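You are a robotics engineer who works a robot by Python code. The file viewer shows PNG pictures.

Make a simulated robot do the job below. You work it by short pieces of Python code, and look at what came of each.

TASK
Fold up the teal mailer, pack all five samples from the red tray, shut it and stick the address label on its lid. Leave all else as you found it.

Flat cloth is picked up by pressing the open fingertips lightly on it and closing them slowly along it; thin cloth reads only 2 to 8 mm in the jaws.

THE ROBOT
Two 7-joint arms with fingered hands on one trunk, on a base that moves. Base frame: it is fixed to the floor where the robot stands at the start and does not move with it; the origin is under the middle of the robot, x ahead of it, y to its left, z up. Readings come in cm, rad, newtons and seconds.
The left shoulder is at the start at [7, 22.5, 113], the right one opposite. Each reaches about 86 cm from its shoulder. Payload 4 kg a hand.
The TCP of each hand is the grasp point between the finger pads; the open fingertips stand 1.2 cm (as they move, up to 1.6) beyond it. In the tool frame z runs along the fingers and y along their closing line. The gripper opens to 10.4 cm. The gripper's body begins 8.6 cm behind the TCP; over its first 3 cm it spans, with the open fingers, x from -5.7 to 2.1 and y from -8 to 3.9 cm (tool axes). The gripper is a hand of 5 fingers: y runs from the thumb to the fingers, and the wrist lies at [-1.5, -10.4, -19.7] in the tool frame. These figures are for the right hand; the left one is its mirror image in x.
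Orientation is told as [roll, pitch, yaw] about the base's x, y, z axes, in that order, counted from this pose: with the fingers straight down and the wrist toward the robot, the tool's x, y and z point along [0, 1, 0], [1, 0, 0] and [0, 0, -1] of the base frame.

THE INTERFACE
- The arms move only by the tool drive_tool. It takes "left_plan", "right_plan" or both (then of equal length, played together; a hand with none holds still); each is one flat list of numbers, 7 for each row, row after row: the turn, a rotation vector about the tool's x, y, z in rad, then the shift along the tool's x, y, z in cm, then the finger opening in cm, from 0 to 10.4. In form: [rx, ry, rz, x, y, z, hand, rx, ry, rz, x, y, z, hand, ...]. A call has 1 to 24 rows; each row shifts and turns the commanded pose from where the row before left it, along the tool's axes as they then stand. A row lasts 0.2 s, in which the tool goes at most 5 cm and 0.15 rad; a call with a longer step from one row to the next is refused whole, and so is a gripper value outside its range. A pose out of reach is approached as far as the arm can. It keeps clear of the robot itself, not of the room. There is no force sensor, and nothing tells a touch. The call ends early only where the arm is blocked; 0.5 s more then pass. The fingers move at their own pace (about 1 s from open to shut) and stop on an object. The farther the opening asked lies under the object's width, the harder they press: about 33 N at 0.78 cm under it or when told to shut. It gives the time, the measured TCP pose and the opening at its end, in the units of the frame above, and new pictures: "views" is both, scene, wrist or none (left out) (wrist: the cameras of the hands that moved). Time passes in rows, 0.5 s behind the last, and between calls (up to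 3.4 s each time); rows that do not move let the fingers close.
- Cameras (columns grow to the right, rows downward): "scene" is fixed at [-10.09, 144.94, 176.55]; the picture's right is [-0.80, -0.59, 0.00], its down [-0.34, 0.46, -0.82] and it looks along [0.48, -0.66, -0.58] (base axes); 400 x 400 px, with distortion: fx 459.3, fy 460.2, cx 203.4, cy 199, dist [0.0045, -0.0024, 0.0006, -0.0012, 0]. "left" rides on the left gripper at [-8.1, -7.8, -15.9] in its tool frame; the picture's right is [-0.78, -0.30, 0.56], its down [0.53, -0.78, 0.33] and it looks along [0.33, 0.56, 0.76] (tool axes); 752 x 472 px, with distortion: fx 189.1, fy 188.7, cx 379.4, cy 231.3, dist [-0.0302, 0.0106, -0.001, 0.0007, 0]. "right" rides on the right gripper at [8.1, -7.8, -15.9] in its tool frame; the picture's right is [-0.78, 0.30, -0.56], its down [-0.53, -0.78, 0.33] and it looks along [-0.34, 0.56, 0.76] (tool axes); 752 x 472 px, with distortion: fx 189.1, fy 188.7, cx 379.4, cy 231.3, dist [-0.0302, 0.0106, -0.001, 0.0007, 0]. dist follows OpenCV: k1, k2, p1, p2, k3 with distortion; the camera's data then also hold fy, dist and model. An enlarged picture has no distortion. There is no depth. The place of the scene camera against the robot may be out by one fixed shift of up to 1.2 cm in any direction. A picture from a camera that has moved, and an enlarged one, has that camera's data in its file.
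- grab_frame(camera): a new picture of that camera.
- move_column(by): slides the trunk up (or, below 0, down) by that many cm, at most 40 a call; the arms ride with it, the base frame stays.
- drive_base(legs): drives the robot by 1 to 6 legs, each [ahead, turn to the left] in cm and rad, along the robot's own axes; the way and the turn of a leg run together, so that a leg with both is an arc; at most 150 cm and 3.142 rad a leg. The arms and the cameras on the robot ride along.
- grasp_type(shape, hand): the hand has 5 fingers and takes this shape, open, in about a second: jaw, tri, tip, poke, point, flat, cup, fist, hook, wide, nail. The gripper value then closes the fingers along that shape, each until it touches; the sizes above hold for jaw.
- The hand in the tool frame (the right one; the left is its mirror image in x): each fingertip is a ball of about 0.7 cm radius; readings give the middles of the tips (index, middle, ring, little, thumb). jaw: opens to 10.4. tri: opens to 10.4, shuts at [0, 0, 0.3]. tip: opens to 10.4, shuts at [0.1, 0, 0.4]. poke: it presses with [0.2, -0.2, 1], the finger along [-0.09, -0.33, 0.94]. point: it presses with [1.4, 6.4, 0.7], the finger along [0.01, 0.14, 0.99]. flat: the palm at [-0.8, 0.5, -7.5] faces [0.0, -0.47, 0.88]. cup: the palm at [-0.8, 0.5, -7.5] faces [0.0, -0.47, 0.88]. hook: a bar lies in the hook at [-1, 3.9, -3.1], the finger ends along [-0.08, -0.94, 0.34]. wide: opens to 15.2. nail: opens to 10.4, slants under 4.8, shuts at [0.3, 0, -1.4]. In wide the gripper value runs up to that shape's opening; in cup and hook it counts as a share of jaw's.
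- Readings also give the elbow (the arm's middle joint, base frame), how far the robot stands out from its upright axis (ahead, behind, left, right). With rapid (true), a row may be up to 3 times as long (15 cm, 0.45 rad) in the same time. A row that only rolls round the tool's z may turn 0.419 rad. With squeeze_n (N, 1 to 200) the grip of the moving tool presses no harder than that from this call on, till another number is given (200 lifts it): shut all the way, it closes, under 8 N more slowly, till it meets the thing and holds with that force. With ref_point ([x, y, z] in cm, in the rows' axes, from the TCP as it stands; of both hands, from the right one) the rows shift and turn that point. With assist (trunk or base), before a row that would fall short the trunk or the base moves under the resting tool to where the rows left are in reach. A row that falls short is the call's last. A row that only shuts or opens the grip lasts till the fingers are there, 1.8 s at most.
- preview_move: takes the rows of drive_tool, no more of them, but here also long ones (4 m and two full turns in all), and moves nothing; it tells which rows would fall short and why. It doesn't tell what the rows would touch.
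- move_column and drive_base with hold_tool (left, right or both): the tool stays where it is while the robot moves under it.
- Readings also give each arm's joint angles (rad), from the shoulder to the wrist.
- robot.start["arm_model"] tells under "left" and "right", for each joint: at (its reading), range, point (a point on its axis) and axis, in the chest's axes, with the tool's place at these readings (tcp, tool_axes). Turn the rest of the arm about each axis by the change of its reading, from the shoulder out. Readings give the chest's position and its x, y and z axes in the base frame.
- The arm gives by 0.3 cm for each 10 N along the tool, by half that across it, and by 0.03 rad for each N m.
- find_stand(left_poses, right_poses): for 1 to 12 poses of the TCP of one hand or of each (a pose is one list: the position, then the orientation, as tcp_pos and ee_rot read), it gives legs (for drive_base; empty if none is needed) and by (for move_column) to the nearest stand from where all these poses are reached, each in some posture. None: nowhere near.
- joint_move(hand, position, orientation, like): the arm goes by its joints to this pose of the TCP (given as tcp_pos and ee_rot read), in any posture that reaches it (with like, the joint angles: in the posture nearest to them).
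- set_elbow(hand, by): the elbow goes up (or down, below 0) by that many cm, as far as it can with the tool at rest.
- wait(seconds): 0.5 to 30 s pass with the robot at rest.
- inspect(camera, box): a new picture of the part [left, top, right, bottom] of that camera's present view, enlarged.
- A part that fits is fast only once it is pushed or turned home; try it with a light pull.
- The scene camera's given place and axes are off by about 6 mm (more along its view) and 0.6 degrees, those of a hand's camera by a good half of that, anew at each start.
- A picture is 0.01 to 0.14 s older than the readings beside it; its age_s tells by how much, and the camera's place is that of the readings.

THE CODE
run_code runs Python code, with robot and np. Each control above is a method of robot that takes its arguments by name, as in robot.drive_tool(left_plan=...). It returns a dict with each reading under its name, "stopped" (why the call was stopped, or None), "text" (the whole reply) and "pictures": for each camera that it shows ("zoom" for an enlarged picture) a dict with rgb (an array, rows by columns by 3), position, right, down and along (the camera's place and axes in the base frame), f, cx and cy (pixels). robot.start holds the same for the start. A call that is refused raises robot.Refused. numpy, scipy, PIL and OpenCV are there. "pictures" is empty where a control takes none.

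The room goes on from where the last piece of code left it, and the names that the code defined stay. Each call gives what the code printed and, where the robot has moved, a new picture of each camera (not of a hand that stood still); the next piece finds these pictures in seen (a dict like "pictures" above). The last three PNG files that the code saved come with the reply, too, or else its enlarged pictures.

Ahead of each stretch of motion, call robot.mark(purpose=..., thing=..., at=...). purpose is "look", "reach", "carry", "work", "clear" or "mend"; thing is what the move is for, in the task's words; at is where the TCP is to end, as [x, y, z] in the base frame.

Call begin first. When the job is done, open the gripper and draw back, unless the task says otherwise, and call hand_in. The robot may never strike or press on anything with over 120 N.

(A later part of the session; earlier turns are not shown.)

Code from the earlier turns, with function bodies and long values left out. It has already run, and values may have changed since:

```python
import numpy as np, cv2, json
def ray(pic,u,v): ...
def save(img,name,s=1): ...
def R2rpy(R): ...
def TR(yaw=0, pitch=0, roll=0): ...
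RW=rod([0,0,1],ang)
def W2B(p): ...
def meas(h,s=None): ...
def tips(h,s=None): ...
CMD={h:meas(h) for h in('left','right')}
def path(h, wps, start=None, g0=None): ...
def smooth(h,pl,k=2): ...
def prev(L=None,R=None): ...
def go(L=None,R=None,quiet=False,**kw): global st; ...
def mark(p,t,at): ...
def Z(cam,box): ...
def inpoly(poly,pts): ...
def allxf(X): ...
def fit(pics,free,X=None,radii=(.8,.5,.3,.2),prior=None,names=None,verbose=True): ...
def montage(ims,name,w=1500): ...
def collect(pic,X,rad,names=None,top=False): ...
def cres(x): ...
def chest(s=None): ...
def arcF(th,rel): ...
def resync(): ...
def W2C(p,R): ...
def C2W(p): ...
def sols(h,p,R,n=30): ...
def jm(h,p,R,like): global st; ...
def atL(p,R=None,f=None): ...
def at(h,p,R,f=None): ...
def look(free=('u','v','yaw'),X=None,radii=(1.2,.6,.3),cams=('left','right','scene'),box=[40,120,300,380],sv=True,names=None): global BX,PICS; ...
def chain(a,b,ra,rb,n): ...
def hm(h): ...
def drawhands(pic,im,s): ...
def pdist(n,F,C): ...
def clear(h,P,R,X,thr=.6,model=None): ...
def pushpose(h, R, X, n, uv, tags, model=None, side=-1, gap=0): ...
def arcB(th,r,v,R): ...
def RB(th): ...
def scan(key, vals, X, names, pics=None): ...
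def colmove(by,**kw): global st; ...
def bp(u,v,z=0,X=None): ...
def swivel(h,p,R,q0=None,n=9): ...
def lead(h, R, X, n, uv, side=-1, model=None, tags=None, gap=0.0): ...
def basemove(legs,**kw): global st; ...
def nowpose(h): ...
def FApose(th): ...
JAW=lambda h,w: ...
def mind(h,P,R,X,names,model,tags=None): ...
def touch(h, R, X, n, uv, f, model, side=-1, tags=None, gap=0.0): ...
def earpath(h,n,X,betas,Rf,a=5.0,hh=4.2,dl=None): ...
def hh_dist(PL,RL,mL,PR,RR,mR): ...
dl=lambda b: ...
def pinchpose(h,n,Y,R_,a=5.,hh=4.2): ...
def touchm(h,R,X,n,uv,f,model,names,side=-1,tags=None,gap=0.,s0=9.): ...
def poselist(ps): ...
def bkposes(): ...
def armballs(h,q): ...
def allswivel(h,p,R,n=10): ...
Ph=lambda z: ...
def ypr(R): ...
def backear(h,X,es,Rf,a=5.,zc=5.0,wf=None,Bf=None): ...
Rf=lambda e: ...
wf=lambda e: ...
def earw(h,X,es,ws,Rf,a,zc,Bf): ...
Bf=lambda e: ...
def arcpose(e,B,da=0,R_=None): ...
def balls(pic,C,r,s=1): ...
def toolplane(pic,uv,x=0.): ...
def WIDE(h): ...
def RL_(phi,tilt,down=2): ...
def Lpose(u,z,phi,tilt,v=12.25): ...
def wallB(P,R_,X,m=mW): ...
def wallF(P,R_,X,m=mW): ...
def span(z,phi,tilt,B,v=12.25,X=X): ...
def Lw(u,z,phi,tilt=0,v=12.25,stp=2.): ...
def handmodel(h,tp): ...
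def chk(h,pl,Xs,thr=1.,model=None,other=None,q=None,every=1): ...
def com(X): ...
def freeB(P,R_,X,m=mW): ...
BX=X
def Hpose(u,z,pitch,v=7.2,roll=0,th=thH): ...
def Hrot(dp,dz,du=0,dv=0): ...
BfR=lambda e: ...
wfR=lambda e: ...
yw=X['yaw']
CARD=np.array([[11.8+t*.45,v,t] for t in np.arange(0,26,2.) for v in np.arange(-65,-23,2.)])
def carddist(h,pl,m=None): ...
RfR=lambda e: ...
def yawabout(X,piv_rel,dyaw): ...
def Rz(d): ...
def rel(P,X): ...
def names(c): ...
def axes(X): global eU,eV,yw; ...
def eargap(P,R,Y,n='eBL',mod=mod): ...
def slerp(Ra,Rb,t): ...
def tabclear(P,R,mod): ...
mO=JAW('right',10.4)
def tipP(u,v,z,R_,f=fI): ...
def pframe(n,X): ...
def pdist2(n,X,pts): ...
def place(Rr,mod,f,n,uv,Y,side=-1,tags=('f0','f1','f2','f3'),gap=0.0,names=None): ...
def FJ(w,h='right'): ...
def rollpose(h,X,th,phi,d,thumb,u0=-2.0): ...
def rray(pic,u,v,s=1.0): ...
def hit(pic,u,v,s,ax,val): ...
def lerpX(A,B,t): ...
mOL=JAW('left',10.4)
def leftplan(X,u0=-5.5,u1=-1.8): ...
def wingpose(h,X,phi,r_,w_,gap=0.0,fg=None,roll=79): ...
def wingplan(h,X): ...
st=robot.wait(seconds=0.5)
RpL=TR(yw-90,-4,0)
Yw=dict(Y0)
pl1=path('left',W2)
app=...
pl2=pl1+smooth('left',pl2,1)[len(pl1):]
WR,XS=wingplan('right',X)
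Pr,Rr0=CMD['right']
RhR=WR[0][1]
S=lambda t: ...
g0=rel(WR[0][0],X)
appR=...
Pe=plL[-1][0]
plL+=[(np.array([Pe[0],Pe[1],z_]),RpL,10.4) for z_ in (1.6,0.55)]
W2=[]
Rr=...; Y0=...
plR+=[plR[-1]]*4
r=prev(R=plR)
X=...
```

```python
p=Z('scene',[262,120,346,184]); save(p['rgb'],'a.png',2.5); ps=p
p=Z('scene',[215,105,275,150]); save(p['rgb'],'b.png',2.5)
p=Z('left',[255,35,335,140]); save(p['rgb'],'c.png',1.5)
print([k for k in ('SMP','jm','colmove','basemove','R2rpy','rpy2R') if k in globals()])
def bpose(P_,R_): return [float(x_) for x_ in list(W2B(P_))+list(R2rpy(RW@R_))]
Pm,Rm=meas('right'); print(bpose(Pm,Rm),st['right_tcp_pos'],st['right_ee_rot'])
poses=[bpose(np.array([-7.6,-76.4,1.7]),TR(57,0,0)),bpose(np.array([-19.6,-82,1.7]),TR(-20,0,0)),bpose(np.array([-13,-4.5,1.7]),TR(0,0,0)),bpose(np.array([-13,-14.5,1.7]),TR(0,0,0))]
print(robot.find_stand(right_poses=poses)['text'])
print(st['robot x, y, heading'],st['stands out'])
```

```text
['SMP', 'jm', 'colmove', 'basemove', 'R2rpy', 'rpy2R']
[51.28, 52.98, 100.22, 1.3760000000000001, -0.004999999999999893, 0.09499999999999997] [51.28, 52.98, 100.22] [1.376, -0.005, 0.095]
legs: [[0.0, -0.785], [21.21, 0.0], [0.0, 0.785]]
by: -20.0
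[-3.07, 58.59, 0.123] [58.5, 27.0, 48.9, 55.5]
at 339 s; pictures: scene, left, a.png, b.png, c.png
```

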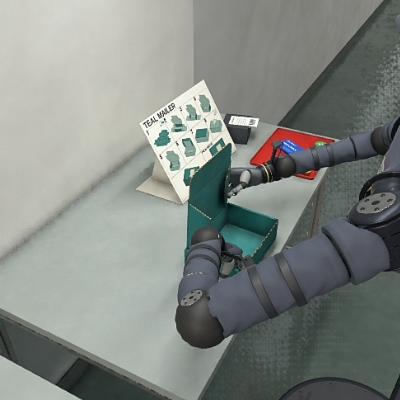

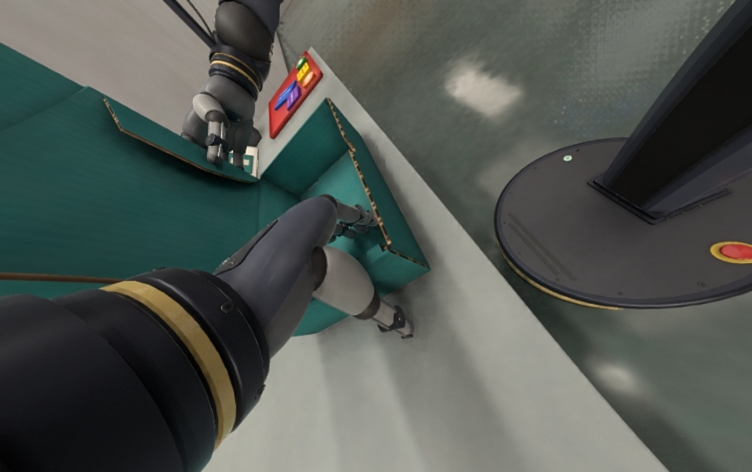

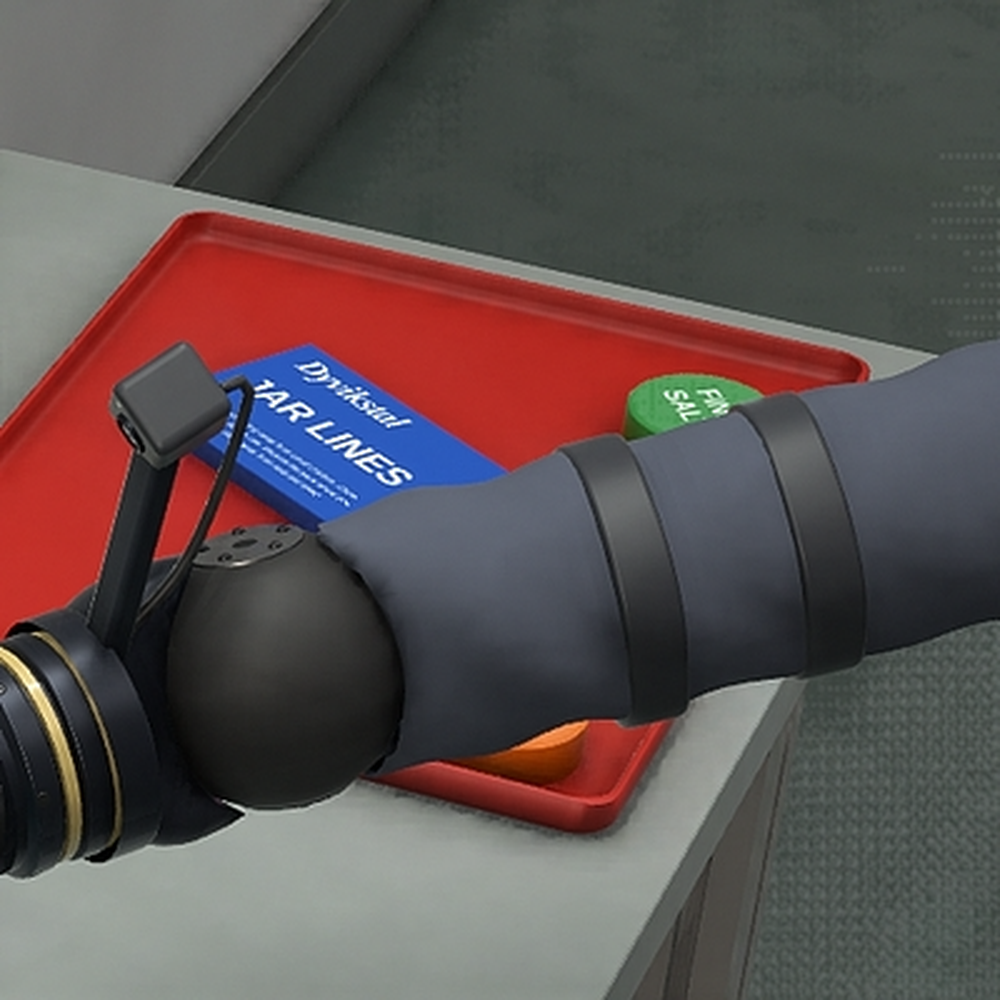

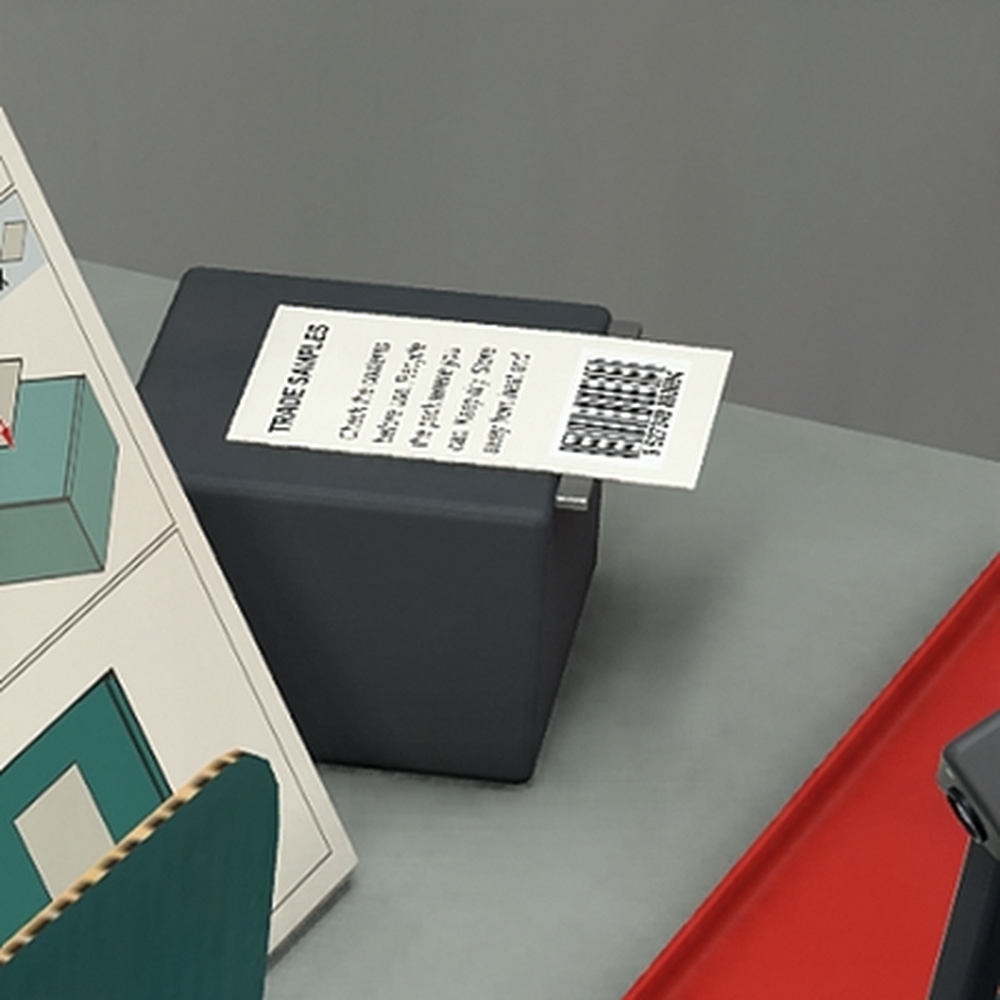

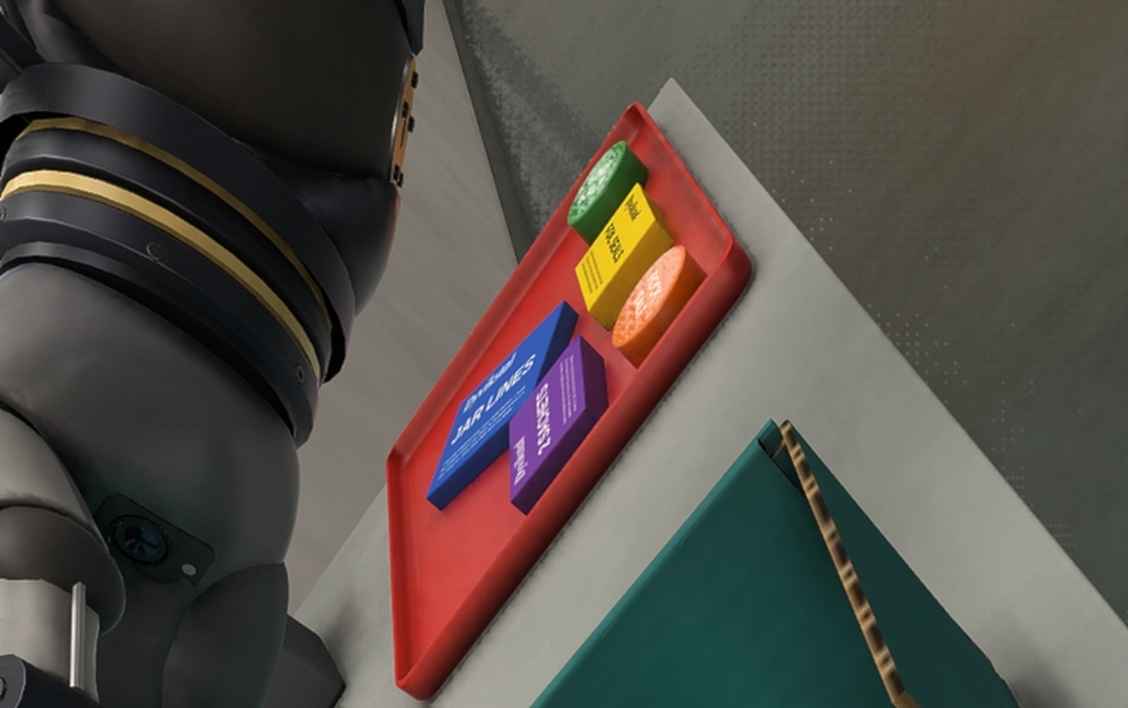

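```python
pb=Z('scene',[215,105,275,150])
def hitW(pic,u,v,s,z):
    o,d=ray(pic,u/s,v/s); return o+d*(z-o[2])/d[2]
LAB=np.array([hitW(pb,u_,v_,2.5,7.9) for u_,v_ in ((280,305),(733,351),(696,489),(225,440))]); print(LAB.round(1))
ax_=(LAB[0]+LAB[3]-LAB[1]-LAB[2])/2; print('axis',np.degrees(np.arctan2(ax_[1],ax_[0])),np.linalg.norm(ax_),np.linalg.norm(LAB[1]-LAB[2]))
print('disp foot',hitW(pb,528,783,2.5,0).round(1),'top corner',hitW(pb,548,515,2.5,7.8).round(1),hitW(pb,608,310,2.5,7.8).round(1),'bar',hitW(pb,586,497,2.5,7.7).round(1),hitW(pb,642,324,2.5,7.7).round(1))
print('card',np.array(CARD).round(1) if not isinstance(CARD,dict) else CARD)
print('card corner',hitW(pb,357,868,2.5,0).round(1))
for nm,P_,R_ in (('blue57',[-7.6,-76.4,1.7],TR(57,0,0)),('blue-33',[-7.6,-76.4,1.7],TR(-33,0,0)),('blue-123',[-7.6,-76.4,1.7],TR(-123,0,0)),('label',list((LAB[1]+LAB[2])/2+ax_*0.1),TR(np.degrees(np.arctan2(ax_[1],ax_[0])),80,0))):
    wv=np.array(P_)+R_@np.array([-1.5,-10.4,-19.7]); print(nm,wv.round(0),[round(np.linalg.norm(wv-np.array(s_)),1) for s_ in ([-52.3,-26,44],[-52.3,-26,26],[-52,-50,44],[-52,-50,36],[-46,-45,36])])
```

```text
[[ 18.2 -78.1   7.9]
 [  7.2 -80.8   7.9]
 [  5.3 -73.4   7.9]
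 [ 16.3 -70.7   7.9]]
axis 14.08037408435249 11.363529731441634 7.650686211290534
disp foot [  8.4 -71.7   0. ] top corner [  7.9 -70.8   7.8] [ 10.9 -81.8   7.8] bar [  7.6 -72.2   7.7] [  9.9 -81.6   7.7]
card [[ 11.8 -65.    0. ]
 [ 11.8 -63.    0. ]
 [ 11.8 -61.    0. ]
 [ 11.8 -59.    0. ]
 [ 11.8 -57.    0. ]
 [ 11.8 -55.    0. ]
 [ 11.8 -53.    0. ]
 [ 11.8 -51.    0. ]
 [ 11.8 -49.    0. ]
 [ 11.8 -47.    0. ]
 [ 11.8 -45.    0. ]
 [ 11.8 -43.    0. ]
 [ 11.8 -41.    0. ]
 [ 11.8 -39.    0. ]
 [ 11.8 -37.    0. ]
 [ 11.8 -35.    0. ]
 [ 11.8 -33.    0. ]
 [ 11.8 -31.    0. ]
 [ 11.8 -29.    0. ]
 [ 11.8 -27.    0. ]
 [ 11.8 -25.    0. ]
 [ 12.7 -65.    2. ]
 [ 12.7 -63.    2. ]
 [ 12.7 -61.    2. ]
 [ 12.7 -59.    2. ]
 [ 12.7 -57.    2. ]
 [ 12.7 -55.    2. ]
 [ 12.7 -53.    2. ]
 [ 12.7 -51.    2. ]
 [ 12.7 -49.    2. ]
 [ 12.7 -47.    2. ]
 [ 12.7 -45.    2. ]
 [ 12.7 -43.    2. ]
 [ 12.7 -41.    2. ]
 [ 12.7 -39.    2. ]
 [ 12.7 -37.    2. ]
 [ 12.7 -35.    2. ]
 [ 12.7 -33.    2. ]
 [ 12.7 -31.    2. ]
 [ 12.7 -29.    2. ]
 [ 12.7 -27.    2. ]
 [ 12.7 -25.    2. ]
 [ 13.6 -65.    4. ]
 [ 13.6 -63.    4. ]
 [ 13.6 -61.    4. ]
 [ 13.6 -59.    4. ]
 [ 13.6 -57.    4. ]
 [ 13.6 -55.    4. ]
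 [ 13.6 -53.    4. ]
 [ 13.6 -51.    4. ]
 [ 13.6 -49.    4. ]
 [ 13.6 -47.    4. ]
 [ 13.6 -45.    4. ]
 [ 13.6 -43.    4. ]
 [ 13.6 -41.    4. ]
 [ 13.6 -39.    4. ]
 [ 13.6 -37.    4. ]
 [ 13.6 -35.    4. ]
 [ 13.6 -33.    4. ]
 [ 13.6 -31.    4. ]
 [ 13.6 -29.    4. ]
 [ 13.6 -27.    4. ]
 [ 13.6 -25.    4. ]
 [ 14.5 -65.    6. ]
 [ 14.5 -63.    6. ]
 [ 14.5 -61.    6. ]
 [ 14.5 -59.    6. ]
 [ 14.5 -57.    6. ]
 [ 14.5 -55.    6. ]
 [ 14.5 -53.    6. ]
 [ 14.5 -51.    6. ]
 [ 14.5 -49.    6. ]
 [ 14.5 -47.    6. ]
 [ 14.5 -45.    6. ]
 [ 14.5 -43.    6. ]
 [ 14.5 -41.    6. ]
 [ 14.5 -39.    6. ]
 [ 14.5 -37.    6. ]
 [ 14.5 -35.    6. ]
 [ 14.5 -33.    6. ]
 [ 14.5 -31.    6. ]
 [ 14.5 -29.    6. ]
 [ 14.5 -27.    6. ]
 [ 14.5 -25.    6. ]
 [ 15.4 -65.    8. ]
 [ 15.4 -63.    8. ]
 [ 15.4 -61.    8. ]
 [ 15.4 -59.    8. ]
 [ 15.4 -57.    8. ]
 [ 15.4 -55.    8. ]
 [ 15.4 -53.    8. ]
 [ 15.4 -51.    8. ]
 [ 15.4 -49.    8. ]
 [ 15.4 -47.    8. ]
 [ 15.4 -45.    8. ]
 [ 15.4 -43.    8. ]
 [ 15.4 -41.    8. ]
 [ 15.4 -39.    8. ]
 [ 15.4 -37.    8. ]
 [ 15.4 -35.    8. ]
 [ 15.4 -33.    8. ]
 [ 15.4 -31.    8. ]
 [ 15.4 -29.    8. ]
 [ 15.4 -27.    8. ]
 [ 15.4 -25.    8. ]
 [ 16.3 -65.   10. ]
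 [ 16.3 -63.   10. ]
 [ 16.3 -61.   10. ]
 [ 16.3 -59.   10. ]
 [ 16.3 -57.   10. ]
 [ 16.3 -55.   10. ]
 [ 16.3 -53.   10. ]
 [ 16.3 -51.   10. ]
 [ 16.3 -49.   10. ]
 [ 16.3 -47.   10. ]
 [ 16.3 -45.   10. ]
 [ 16.3 -43.   10. ]
 [ 16.3 -41.   10. ]
 [ 16.3 -39.   10. ]
 [ 16.3 -37.   10. ]
 [ 16.3 -35.   10. ]
 [ 16.3 -33.   10. ]
 [ 16.3 -31.   10. ]
 [ 16.3 -29.   10. ]
 [ 16.3 -27.   10. ]
 [ 16.3 -25.   10. ]
 [ 17.2 -65.   12. ]
 [ 17.2 -63.   12. ]
 [ 17.2 -61.   12. ]
 [ 17.2 -59.   12. ]
 [ 17.2 -57.   12. ]
 [ 17.2 -55.   12. ]
 [ 17.2 -53.   12. ]
 [ 17.2 -51.   12. ]
 [ 17.2 -49.   12. ]
 [ 17.2 -47.   12. ]
 [ 17.2 -45.   12. ]
 [ 17.2 -43.   12. ]
 [ 17.2 -41.   12. ]
 [ 17.2 -39.   12. ]
 [ 17.2 -37.   12. ]
 [ 17.2 -35.   12. ]
 [ 17.2 -33.   12. ]
 [ 17.2 -31.   12. ]
 [ 17.2 -29.   12. ]
 [ 17.2 -27.   12. ]
 [ 17.2 -25.   12. ]
 [ 18.1 -65.   14. ]
 [ 18.1 -63.   14. ]
 [ 18.1 -61.   14. ]
 [ 18.1 -59.   14. ]
 [ 18.1 -57.   14. ]
 [ 18.1 -55.   14. ]
 [ 18.1 -53.   14. ]
 [ 18.1 -51.   14. ]
 [ 18.1 -49.   14. ]
 [ 18.1 -47.   14. ]
 [ 18.1 -45.   14. ]
 [ 18.1 -43.   14. ]
 [ 18.1 -41.   14. ]
 [ 18.1 -39.   14. ]
 [ 18.1 -37.   14. ]
 [ 18.1 -35.   14. ]
 [ 18.1 -33.   14. ]
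 [ 18.1 -31.   14. ]
 [ 18.1 -29.   14. ]
 [ 18.1 -27.   14. ]
 [ 18.1 -25.   14. ]
 [ 19.  -65.   16. ]
 [ 19.  -63.   16. ]
 [ 19.  -61.   16. ]
 [ 19.  -59.   16. ]
 [ 19.  -57.   16. ]
 [ 19.  -55.   16. ]
 [ 19.  -53.   16. ]
 [ 19.  -51.   16. ]
 [ 19.  -49.   16. ]
 [ 19.  -47.   16. ]
 [ 19.  -45.   16. ]
 [ 19.  -43.   16. ]
 [ 19.  -41.   16. ]
 [ 19.  -39.   16. ]
 [ 19.  -37.   16. ]
 [ 19.  -35.   16. ]
 [ 19.  -33.   16. ]
 [ 19.  -31.   16. ]
 [ 19.  -29.   16. ]
 [ 19.  -27.   16. ]
 [ 19.  -25.   16. ]
 [ 19.9 -65.   18. ]
 [ 19.9 -63.   18. ]
 [ 19.9 -61.   18. ]
 [ 19.9 -59.   18. ]
 [ 19.9 -57.   18. ]
 [ 19.9 -55.   18. ]
 [ 19.9 -53.   18. ]
 [ 19.9 -51.   18. ]
 [ 19.9 -49.   18. ]
 [ 19.9 -47.   18. ]
 [ 19.9 -45.   18. ]
 [ 19.9 -43.   18. ]
 [ 19.9 -41.   18. ]
 [ 19.9 -39.   18. ]
 [ 19.9 -37.   18. ]
 [ 19.9 -35.   18. ]
 [ 19.9 -33.   18. ]
 [ 19.9 -31.   18. ]
 [ 19.9 -29.   18. ]
 [ 19.9 -27.   18. ]
 [ 19.9 -25.   18. ]
 [ 20.8 -65.   20. ]
 [ 20.8 -63.   20. ]
 [ 20.8 -61.   20. ]
 [ 20.8 -59.   20. ]
 [ 20.8 -57.   20. ]
 [ 20.8 -55.   20. ]
 [ 20.8 -53.   20. ]
 [ 20.8 -51.   20. ]
 [ 20.8 -49.   20. ]
 [ 20.8 -47.   20. ]
 [ 20.8 -45.   20. ]
 [ 20.8 -43.   20. ]
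 [ 20.8 -41.   20. ]
 [ 20.8 -39.   20. ]
 [ 20.8 -37.   20. ]
 [ 20.8 -35.   20. ]
 [ 20.8 -33.   20. ]
 [ 20.8 -31.   20. ]
 [ 20.8 -29.   20. ]
 [ 20.8 -27.   20. ]
 [ 20.8 -25.   20. ]
 [ 21.7 -65.   22. ]
 [ 21.7 -63.   22. ]
 [ 21.7 -61.   22. ]
 [ 21.7 -59.   22. ]
 [ 21.7 -57.   22. ]
 [ 21.7 -55.   22. ]
 [ 21.7 -53.   22. ]
 [ 21.7 -51.   22. ]
 [ 21.7 -49.   22. ]
 [ 21.7 -47.   22. ]
 [ 21.7 -45.   22. ]
 [ 21.7 -43.   22. ]
 [ 21.7 -41.   22. ]
 [ 21.7 -39.   22. ]
 [ 21.7 -37.   22. ]
 [ 21.7 -35.   22. ]
 [ 21.7 -33.   22. ]
 [ 21.7 -31.   22. ]
 [ 21.7 -29.   22. ]
 [ 21.7 -27.   22. ]
 [ 21.7 -25.   22. ]
 [ 22.6 -65.   24. ]
 [ 22.6 -63.   24. ]
 [ 22.6 -61.   24. ]
 [ 22.6 -59.   24. ]
 [ 22.6 -57.   24. ]
 [ 22.6 -55.   24. ]
 [ 22.6 -53.   24. ]
 [ 22.6 -51.   24. ]
 [ 22.6 -49.   24. ]
 [ 22.6 -47.   24. ]
 [ 22.6 -45.   24. ]
 [ 22.6 -43.   24. ]
 [ 22.6 -41.   24. ]
 [ 22.6 -39.   24. ]
 [ 22.6 -37.   24. ]
 [ 22.6 -35.   24. ]
 [ 22.6 -33.   24. ]
 [ 22.6 -31.   24. ]
 [ 22.6 -29.   24. ]
 [ 22.6 -27.   24. ]
 [ 22.6 -25.   24. ]]
card corner [ 10.4 -66.    0. ]
blue57 [-12. -86.  21.] [np.float64(75.7), np.float64(72.4), np.float64(58.3), np.float64(55.7), np.float64(55.2)]
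blue-33 [-17. -72.  21.] [np.float64(62.1), np.float64(58.1), np.float64(47.0), np.float64(43.7), np.float64(42.1)]
blue-123 [ -3. -67.  21.] [np.float64(67.8), np.float64(64.0), np.float64(56.4), np.float64(53.7), np.float64(50.2)]
label [-13. -83.   1.] [np.float64(81.9), np.float64(74.0), np.float64(67.0), np.float64(62.2), np.float64(61.6)]
at 339 s; pictures: 840_zoom.png
```

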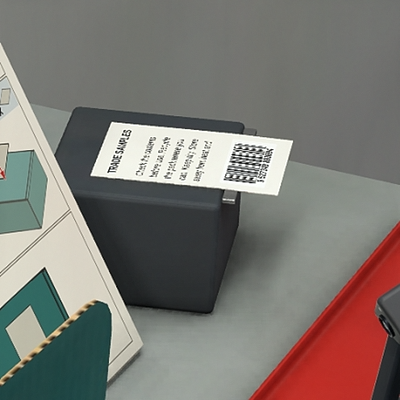

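```python
Y0=dict(X);Y0['B']=88.7;Y0['lid']=1.5
W2=[]
for ph,r_,w_,fg,nr in ((158,6.5,3.9,0.15,2),(145,6.5,4.0,0.5,1),(133,6.5,4.0,1.7,1),(121,6.5,4.0,3.6,2),(110,6.5,4.0,None,2),(97,6.5,4.0,None,1),(82,6.5,4.0,None,1)):
    Pp,Rr,w,Y=wingpose('right',Y0,ph,r_,w_,fg=fg); W2.append((Pp,Rr,w,1.7,nr))
Rt=TR(25,0,0); S=lambda t: slerp(Rr,Rt,t); Yw=dict(Y0);Yw['wR']=93;Yw['lid']=0
app=[(bp(8.5,-17,14.2,X),Rr,10.4,3),(np.array([-22,-38,15.]),Rt,10.4,4.5)]
pl1=path('right',W2); plR=path('right',W2+app); plR=pl1+smooth('right',plR,1)[len(pl1):]
print([clear('right',p,R_,Yw,1.5,mO) for p,R_,g_ in plR[len(pl1):]])
Pl,Rl0=CMD['left']; n0=len(pl1)
plL=path('left',[(Pl,Rl0,10.4,4,n0-1),(bp(-4.7,10.6,3,X),Rl0,10.4,3,1),(bp(-5.5,11,6.5,X),Rl0,10.4,4,1),(bp(-6.7,12.2,10.8,X),Rl0,10.4,3),(np.array([-27,22,12.5]),TR(-88,0,0),10.4,3.2)])
print([clear('left',p,R_,Yw,1.2,mOL) for p,R_,g_ in plL[n0-1:]],len(plL),len(plR))
r=prev(L=plL,R=plR); print(r['text'][:40])
if 'every row' in r['text']:
    mark('clear','teal mailer lid wing',plR[-1][0])
    go(L=plL,R=plR)
    look(('u','v','yaw','B','F','lid','wL','wR'),Yw,radii=(1.2,0.7,0.3),box=[140,130,320,310]); X=dict(BX); axes(X)
    print(st['stands out'],st['robot x, y, heading'])
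```

```text
['', '', '', '', '', '', '', '', '', '', '', '', '']
['base:f1^1.0', '', 'F:f0^0.8', '', '', '', '', '', '', '', ''] 20 23
n 23 k 1 right hand would fall short: row 20, 21, 22, 23 (row 20: joint 3, 7 at its end (1 is at the shoulder); short by 0.9 cm and 0.07 rad; another posture of the arm reaches the last pose; with assist the robot looks for a place from which the rows are in reach)
left fingertips at the last pose, as now bent (base frame): [[24.5, 83.1, 98.1], [26.2, 83.2, 98.0], [27.8, 83.5, 98.3], [29.3, 84.2, 100.3], [22.8, 94.8, 98.2]]
right fingertips at the last pose, as now bent (base frame): [[39.4, 31.5, 100.5], [40.3, 30.1, 100.6], [41.5, 29.0, 100.9], [42.1, 27.6, 102.1], [37.4, 29.5, 100.6]]
right hand would fall short: row 20, 21,
at 339 s; pictures: scene
```

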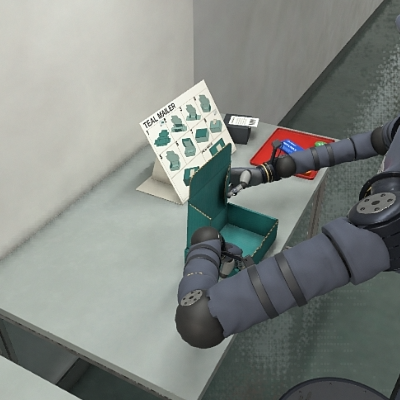

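```python
sh=np.array([-3.5,26,0])
after=[(np.array([-7.6,-76.4,8])+sh,TR(57,0,0),10.4,8),(np.array([-7.6,-76.4,1.7])+sh,TR(57,0,0),10.4,8),(np.array([-20,-50,14])+sh,TR(35,0,0),10.4,8),(np.array([-18,-8,13])+sh,TR(0,0,0),10.4,8),(np.array([-13,-4.5,1.7])+sh,TR(-3,0,0),10.4,8)]
cands={'a':[(bp(8.5,-18,14.2,X),Rr,10.4,3),(np.array([-11,-33,14.5]),TR(-30,0,60),10.4,4.5),(np.array([-22,-38,15.]),TR(20,0,0),10.4,4.5)],
'b':[(bp(8.5,-18,14.2,X),Rr,10.4,3),(np.array([-11,-34,14.5]),TR(-45,0,55),10.4,4.5),(np.array([-22,-38,15.]),TR(10,10,0),10.4,4.5)],
'c':[(bp(8.5,-18,14.2,X),Rr,10.4,3),(np.array([-22,-38,15.]),TR(-5,10,0),10.4,4.5)],
'd':[(bp(8.5,-18,14.2,X),Rr,10.4,3),(np.array([-10,-36,14.5]),TR(-20,0,45),10.4,4.5),(np.array([-18,-42,15.]),TR(10,0,0),10.4,4.5)]}
for k,c_ in cands.items():
    pl=path('right',W2+c_); t1=prev(R=pl)['text'].split('\n')[0][:150]
    pl=path('right',W2[-1:]+c_+after); t2=prev(R=pl)['text'].split('\n')[0][:200]
    print(k,len(path('right',W2+c_)),t1,'||',t2)
```

```text
n 27 k 2 every row is in reach
right fingertips at the last pose, as now bent (base frame): [[39.5, 31.5, 100.5], [40.3, 30.0, 100.6], [41.3, 28.8, 100.9], [41.8, 27.3, 102.1], [37.3, 29.6, 100.6]]
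n 39 k 2 right hand would fall short: row 17, 18, 19, 20 (row 17: joint 1, 2, 4 at its end (1 is at the shoulder); short by 11.9 cm and 0.175 rad; no clear posture reaches the last pose from here; it does with the tool turned by [0.524, 0.052, 0.0] rad about the base axes; with assist the robot looks for a place from which the rows are in reach)
right fingertips at the last pose, as now bent (base frame): [[35.7, 90.7, 87.3], [35.9, 89.0, 87.3], [36.3, 87.4, 87.7], [36.2, 85.9, 88.8], [33.0, 89.8, 87.3]]
a 27 every row is in reach || right hand would fall short: row 17, 18, 19, 20 (row 17: joint 1, 2, 4 at its end (1 is at the shoulder); short by 11.9 cm and 0.175 rad; no clear posture reaches the last pose from here; it does with
n 28 k 2 every row is in reach
right fingertips at the last pose, as now bent (base frame): [[39.7, 31.3, 100.7], [40.3, 29.7, 100.8], [41.0, 28.3, 101.2], [41.0, 26.7, 102.3], [37.3, 29.8, 100.3]]
n 41 k 2 right hand would fall short: row 18, 19, 20, 21 (row 18: joint 1, 2, 4 at its end (1 is at the shoulder); short by 11.9 cm and 0.175 rad; no clear posture reaches the last pose from here; it does with the tool turned by [0.524, 0.052, 0.0] rad about the base axes; with assist the robot looks for a place from which the rows are in reach)
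right fingertips at the last pose, as now bent (base frame): [[35.7, 90.7, 87.3], [35.8, 89.0, 87.4], [36.3, 87.4, 87.7], [36.2, 85.9, 88.9], [32.9, 89.8, 87.4]]
b 28 every row is in reach || right hand would fall short: row 18, 19, 20, 21 (row 18: joint 1, 2, 4 at its end (1 is at the shoulder); short by 11.9 cm and 0.175 rad; no clear posture reaches the last pose from here; it does with
n 22 k 1 every row is in reach
right fingertips at the last pose, as now bent (base frame): [[39.9, 31.0, 100.7], [40.0, 29.3, 100.8], [40.4, 27.7, 101.2], [40.0, 26.2, 102.3], [37.2, 30.2, 100.3]]
n 37 k 2 right hand would fall short: row 17, 18, 19 (row 17: the arm would meet the other arm; short by 5.6 cm and 0.087 rad; no clear posture reaches the last pose from here; it does with the tool turned by [0.524, 0.052, 0.0] rad about the base axes; with assist the robot looks for a place from which the rows are in reach)
right fingertips at the last pose, as now bent (base frame): [[35.7, 90.7, 87.2], [35.9, 89.0, 87.3], [36.4, 87.4, 87.6], [36.2, 85.9, 88.8], [33.0, 89.8, 87.3]]
c 22 every row is in reach || right hand would fall short: row 17, 18, 19 (row 17: the arm would meet the other arm; short by 5.6 cm and 0.087 rad; no clear posture reaches the last pose from here; it does with the tool turned by 
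n 24 k 1 every row is in reach
right fingertips at the last pose, as now bent (base frame): [[44.3, 28.0, 100.5], [44.8, 26.4, 100.6], [45.6, 25.0, 100.9], [45.9, 23.5, 102.1], [41.8, 26.5, 100.6]]
n 37 k 2 right hand would fall short: row 17, 18, 19 (row 17: the arm would meet the other arm; short by 5.6 cm and 0.087 rad; no clear posture reaches the last pose from here; it does with the tool turned by [0.524, 0.052, 0.0] rad about the base axes; with assist the robot looks for a place from which the rows are in reach)
right fingertips at the last pose, as now bent (base frame): [[35.7, 90.7, 87.2], [35.9, 89.0, 87.3], [36.3, 87.4, 87.6], [36.2, 85.9, 88.8], [33.0, 89.8, 87.3]]
d 24 every row is in reach || right hand would fall short: row 17, 18, 19 (row 17: the arm would meet the other arm; short by 5.6 cm and 0.087 rad; no clear posture reaches the last pose from here; it does with the tool turned by
at 339 s; pictures: scene
```

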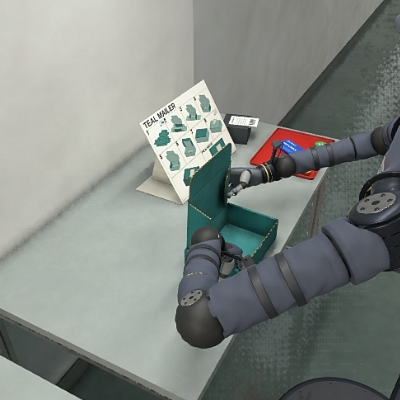

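```python
app=[(bp(8.5,-18,14.2,X),Rr,10.4,3),(np.array([-20,-51,15.]),TR(-5,10,0),10.4,4.5)]
plR=path('right',W2+app); plR=pl1+smooth('right',plR,1)[len(pl1):]
Xn=dict(Yw);Xn.update(v=-27.0,u=-13.0,yaw=-2.0)
Pl,Rl0=CMD['left']; Rg=TR(yw-90,2,0)
plL=path('left',[(Pl,Rl0,10.4,4,8),(bp(-4.5,11.0,2.6,X),Rl0,10.4,3,1),(bp(-4.6,12.2,3.4,X),Rg,0.0,3,4)]); plL+=[plL[-1]]*5
k0=len(plL); XS=[Yw]*k0
for t in 0.5-0.5*np.cos(np.pi*np.arange(1,11)/10):
    Y=lerpX(Yw,Xn,t); XS.append(Y); plL.append((bp(-4.6,12.2,3.4,Y),TR(Y['yaw']-90-2*t,2,0),0.0))
print([clear('left',p,R_,Y,0.9,JAW('left',max(g_,0.8))) for (p,R_,g_),Y in list(zip(plL,XS))[8:14]])
plR+=[plR[-1]]*(len(plL)-len(plR))
print([clear('right',p,R_,Y,2.5,mO) for (p,R_,g_),Y in list(zip(plR,XS))[10:]],len(plL))
r=prev(L=plL,R=plR); print(r['text'][:200])
if 'every row' in r['text']:
    mark('clear','teal mailer lid wing',plR[-1][0])
    go(L=plL[:k0],R=plR[:k0])
    look(('u','v','yaw','B','lid','wL','wR'),Yw,radii=(1.2,0.7,0.3),box=[140,130,320,310]); X=dict(BX); axes(X)
    print(st['left_fingertips'])
```

```text
['base:f1^0.6 table:f1 0.8', '', '', 'eFL:thv0.9 oL:thv0.7 iL:f1v0.7', 'eFL:f1^0.2 eBL:f3^0.5 oL:thv0.0 iL:f1v-0.5', 'eFL:f1^0.2 eBL:f3^0.5 oL:thv0.0 iL:f1v-0.5']
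['', '', '', '', '', '', '', '', '', '', '', '', '', '', '', '', '', ''] 28
n 28 k 2 every row is in reach
left fingertips at the last pose, as now bent (base frame): [[39.4, 48.5, 89.0], [41.1, 48.4, 88.9], [42.7, 48.6, 89.2], [44.3, 49.2, 91.2], [39.0, 60.3, 88.7]]
right fingertips at the last pose, as now bent (base frame): [[44.0, 18.5, 100.7], [44.1, 16.8, 100.8], [44.5, 15.3, 101.2], [44.1, 13.7, 102.3], [41.3, 17.7, 100.3]]
every row is in reach
left fingertips at the last pose, as now bent (base frame): [[39.4, 48.5, 89.0], [41.1, 48.4, 88.9], [42.7, 48.6, 89.2], [44.3, 49.2, 91.2], [39.0, 60.3, 88.7]]
right fingertips 
left tcp [-16.93   3.59   3.17] err [ 0.02  0.19 -0.23] [ 0.006 -0.001 -0.001] w 0.33 elbow [-29.  41.  32.] q [ 1.01  0.8  -1.55  1.83 -1.6   0.76  2.39]
right tcp [-14.2  -41.65  14.78] err [ 0.13 -0.02  0.1 ] [-0.    -0.004 -0.   ] w 9.72 elbow [-53. -59.  47.] q [ 0.07  1.69 -0.66  1.96 -0.88  0.11  2.99]
{'u': (-12.36, ''), 'v': (-8.73, ''), 'yaw': (0.34, ''), 'B': (91.35, 6), 'lid': (-4.22, 77), 'wL': (88.08, 37), 'wR': (102.74, 36)} med 0.059
[[-0.63, 0.79, 0.38], [1.14, 0.78, 0.2], [2.72, 0.58, -0.04], [4.24, 0.58, -1.22], [-0.23, -1.04, 0.14]]
at 344 s; pictures: scene, right, left, a.png, b.png, c.png
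```

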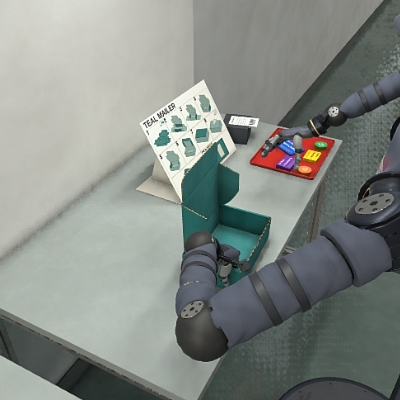

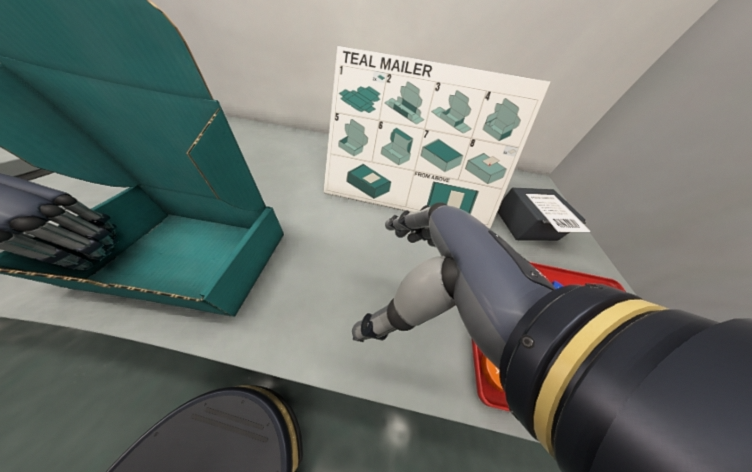

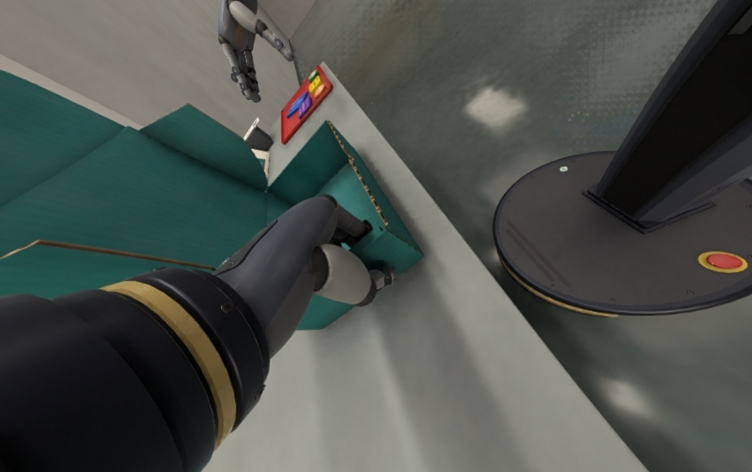

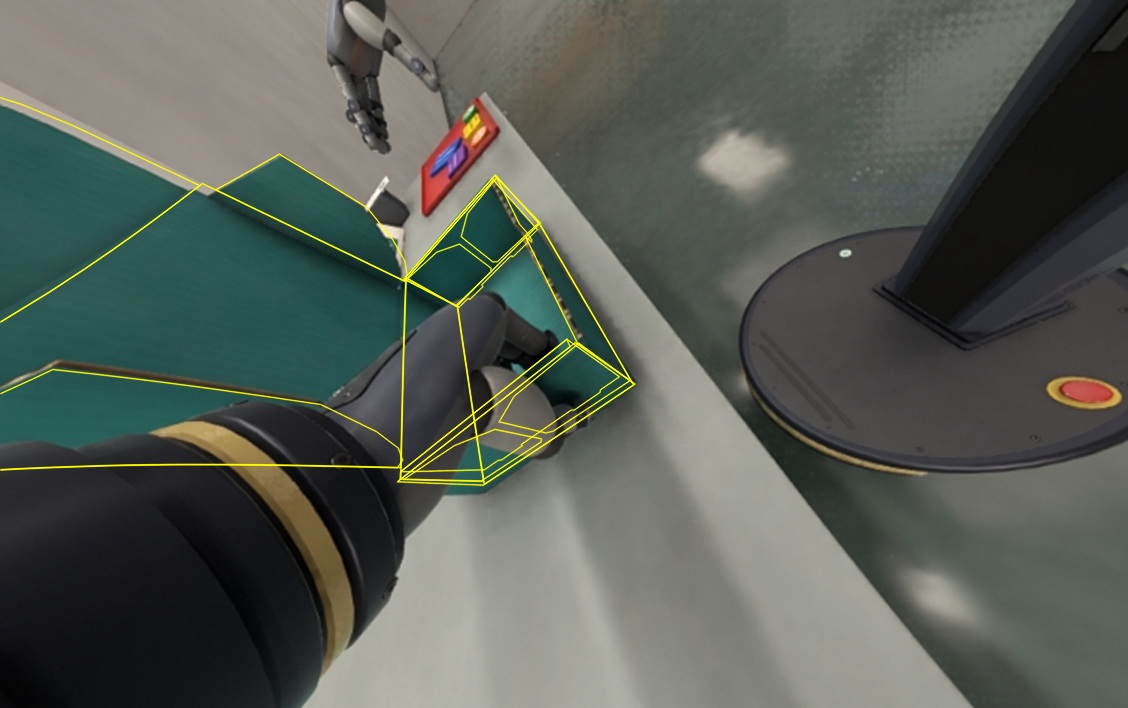

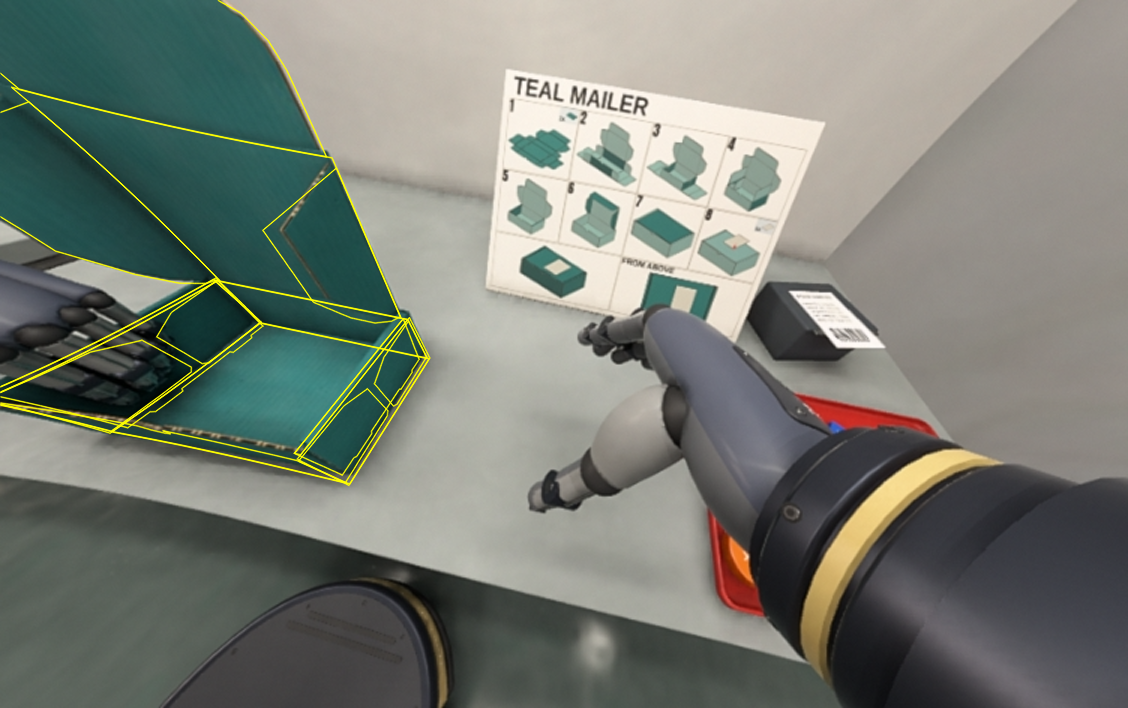

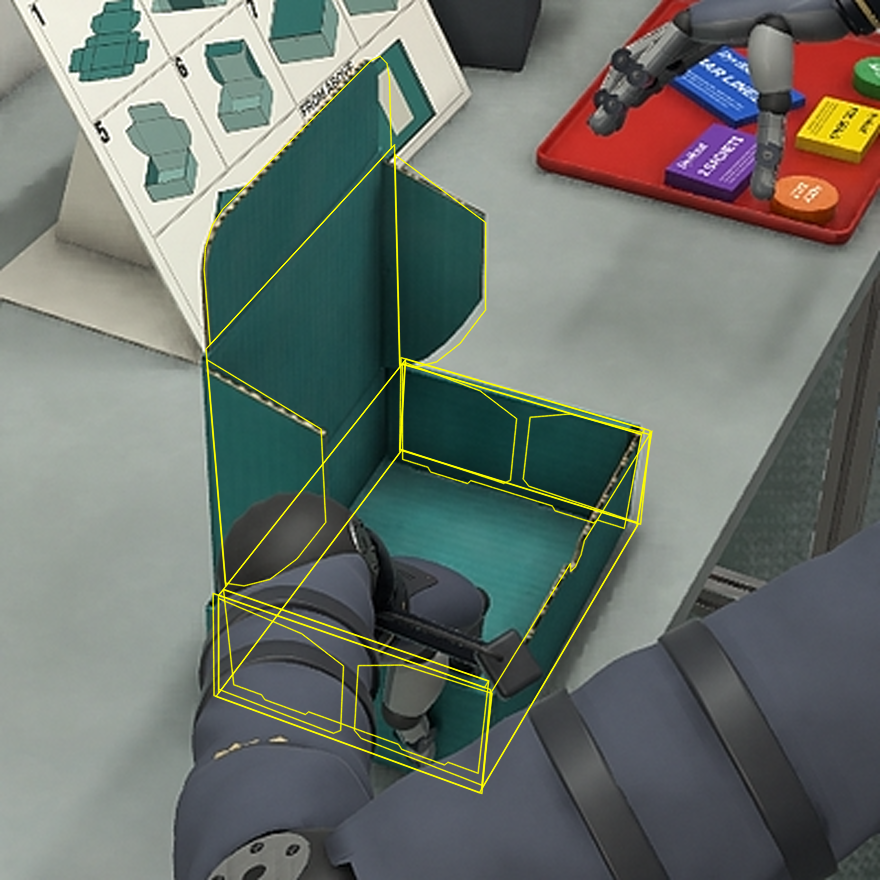

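```python
Xg=dict(X);Xg.update(u=-11.8,v=-8.9,yaw=2.0,B=88,lid=-0.5,wR=94,wL=92,F=88)
look(('u','v','yaw','B','F','lid','wL','wR'),Xg,radii=(1.0,0.6,0.3),box=[140,130,320,310]); X=dict(BX); axes(X)
print(rel(meas('left')[0],X),ypr(meas('left')[1]))
```

```text
{'u': (-12.08, ''), 'v': (-8.34, ''), 'yaw': (2.49, ''), 'B': (87.75, 46), 'F': (87.91, 101), 'lid': (1.24, 105), 'wL': (91.61, 40), 'wR': (90.46, 80)} med 0.058
[-4.319 12.133  3.17 ] [-93.8   1.7   0.1]
at 346 s; pictures: a.png, b.png, c.png
```

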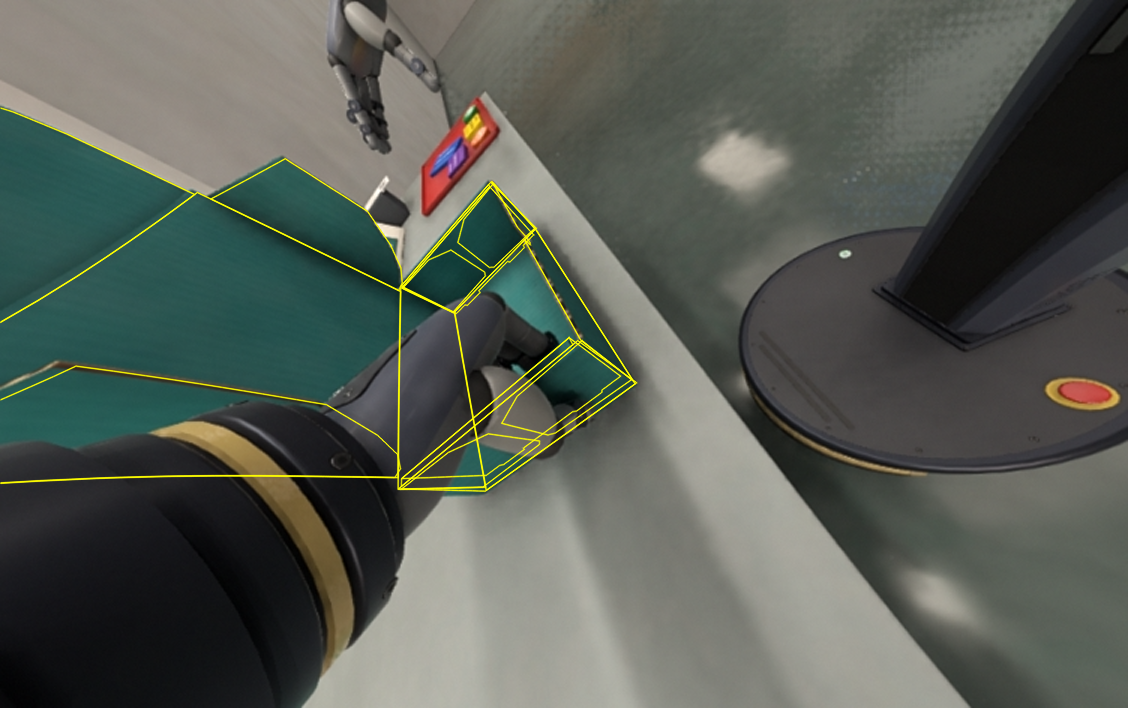

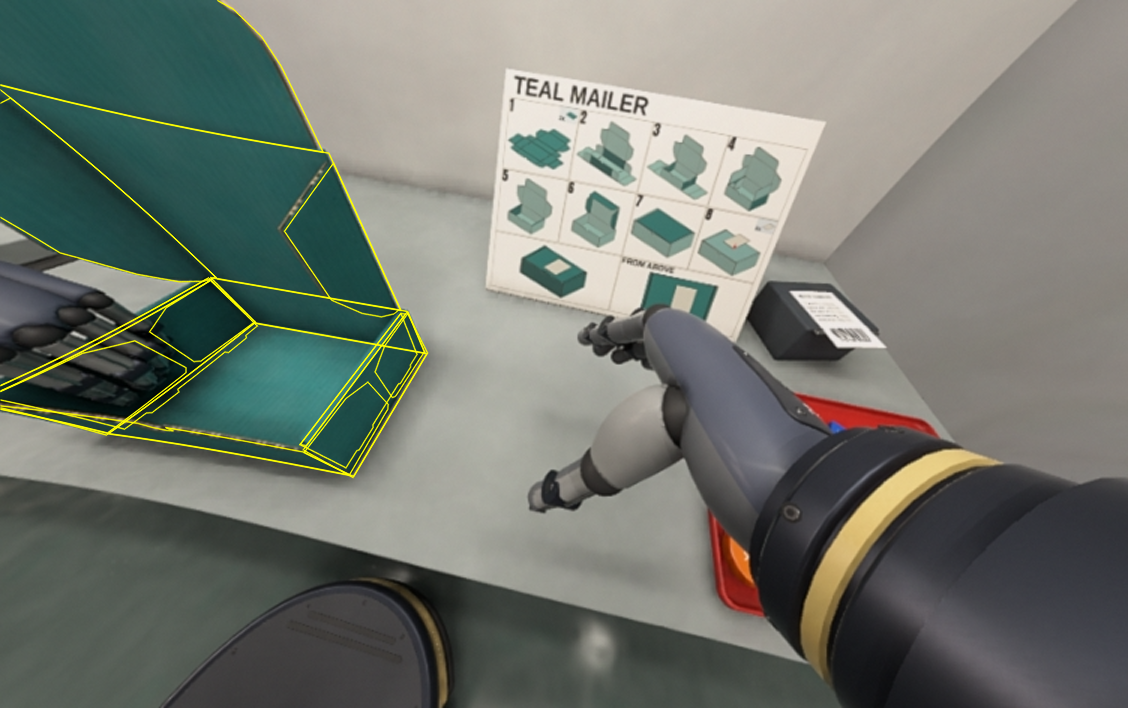

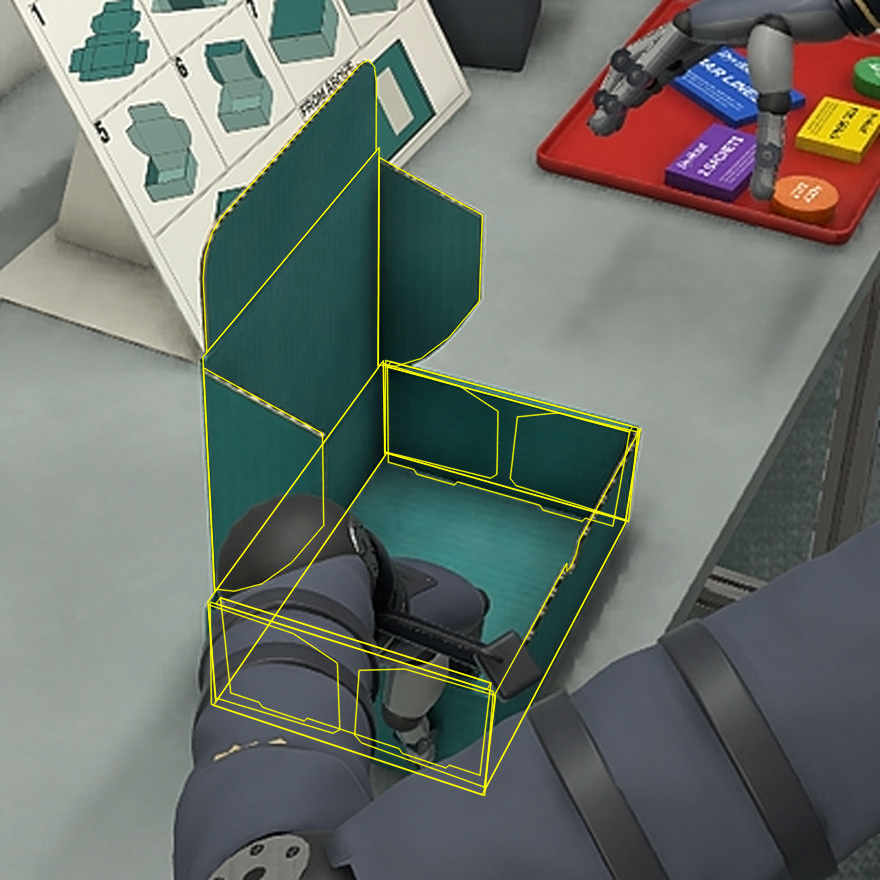

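```python
print(ypr(CMD['right'][1]))
for P_,R_ in ((np.array([-20,-51,15.]),TR(-5,10,0)),(np.array([-11,-50.4,2.]),TR(57,0,0)),(np.array([-16.5,3,2.]),TR(0,0,0))):
    print('---',P_); out=allswivel('right',P_,R_,n=6)
    if out is not None: print(out if not isinstance(out,list) else len(out))
```

```text
[-2.6  6.9 31.6]
--- [-20. -51.  15.]
13
--- [-11.  -50.4   2. ]
13
--- [-16.5   3.    2. ]
0
at 346 s; pictures: none, as the robot has not moved
```

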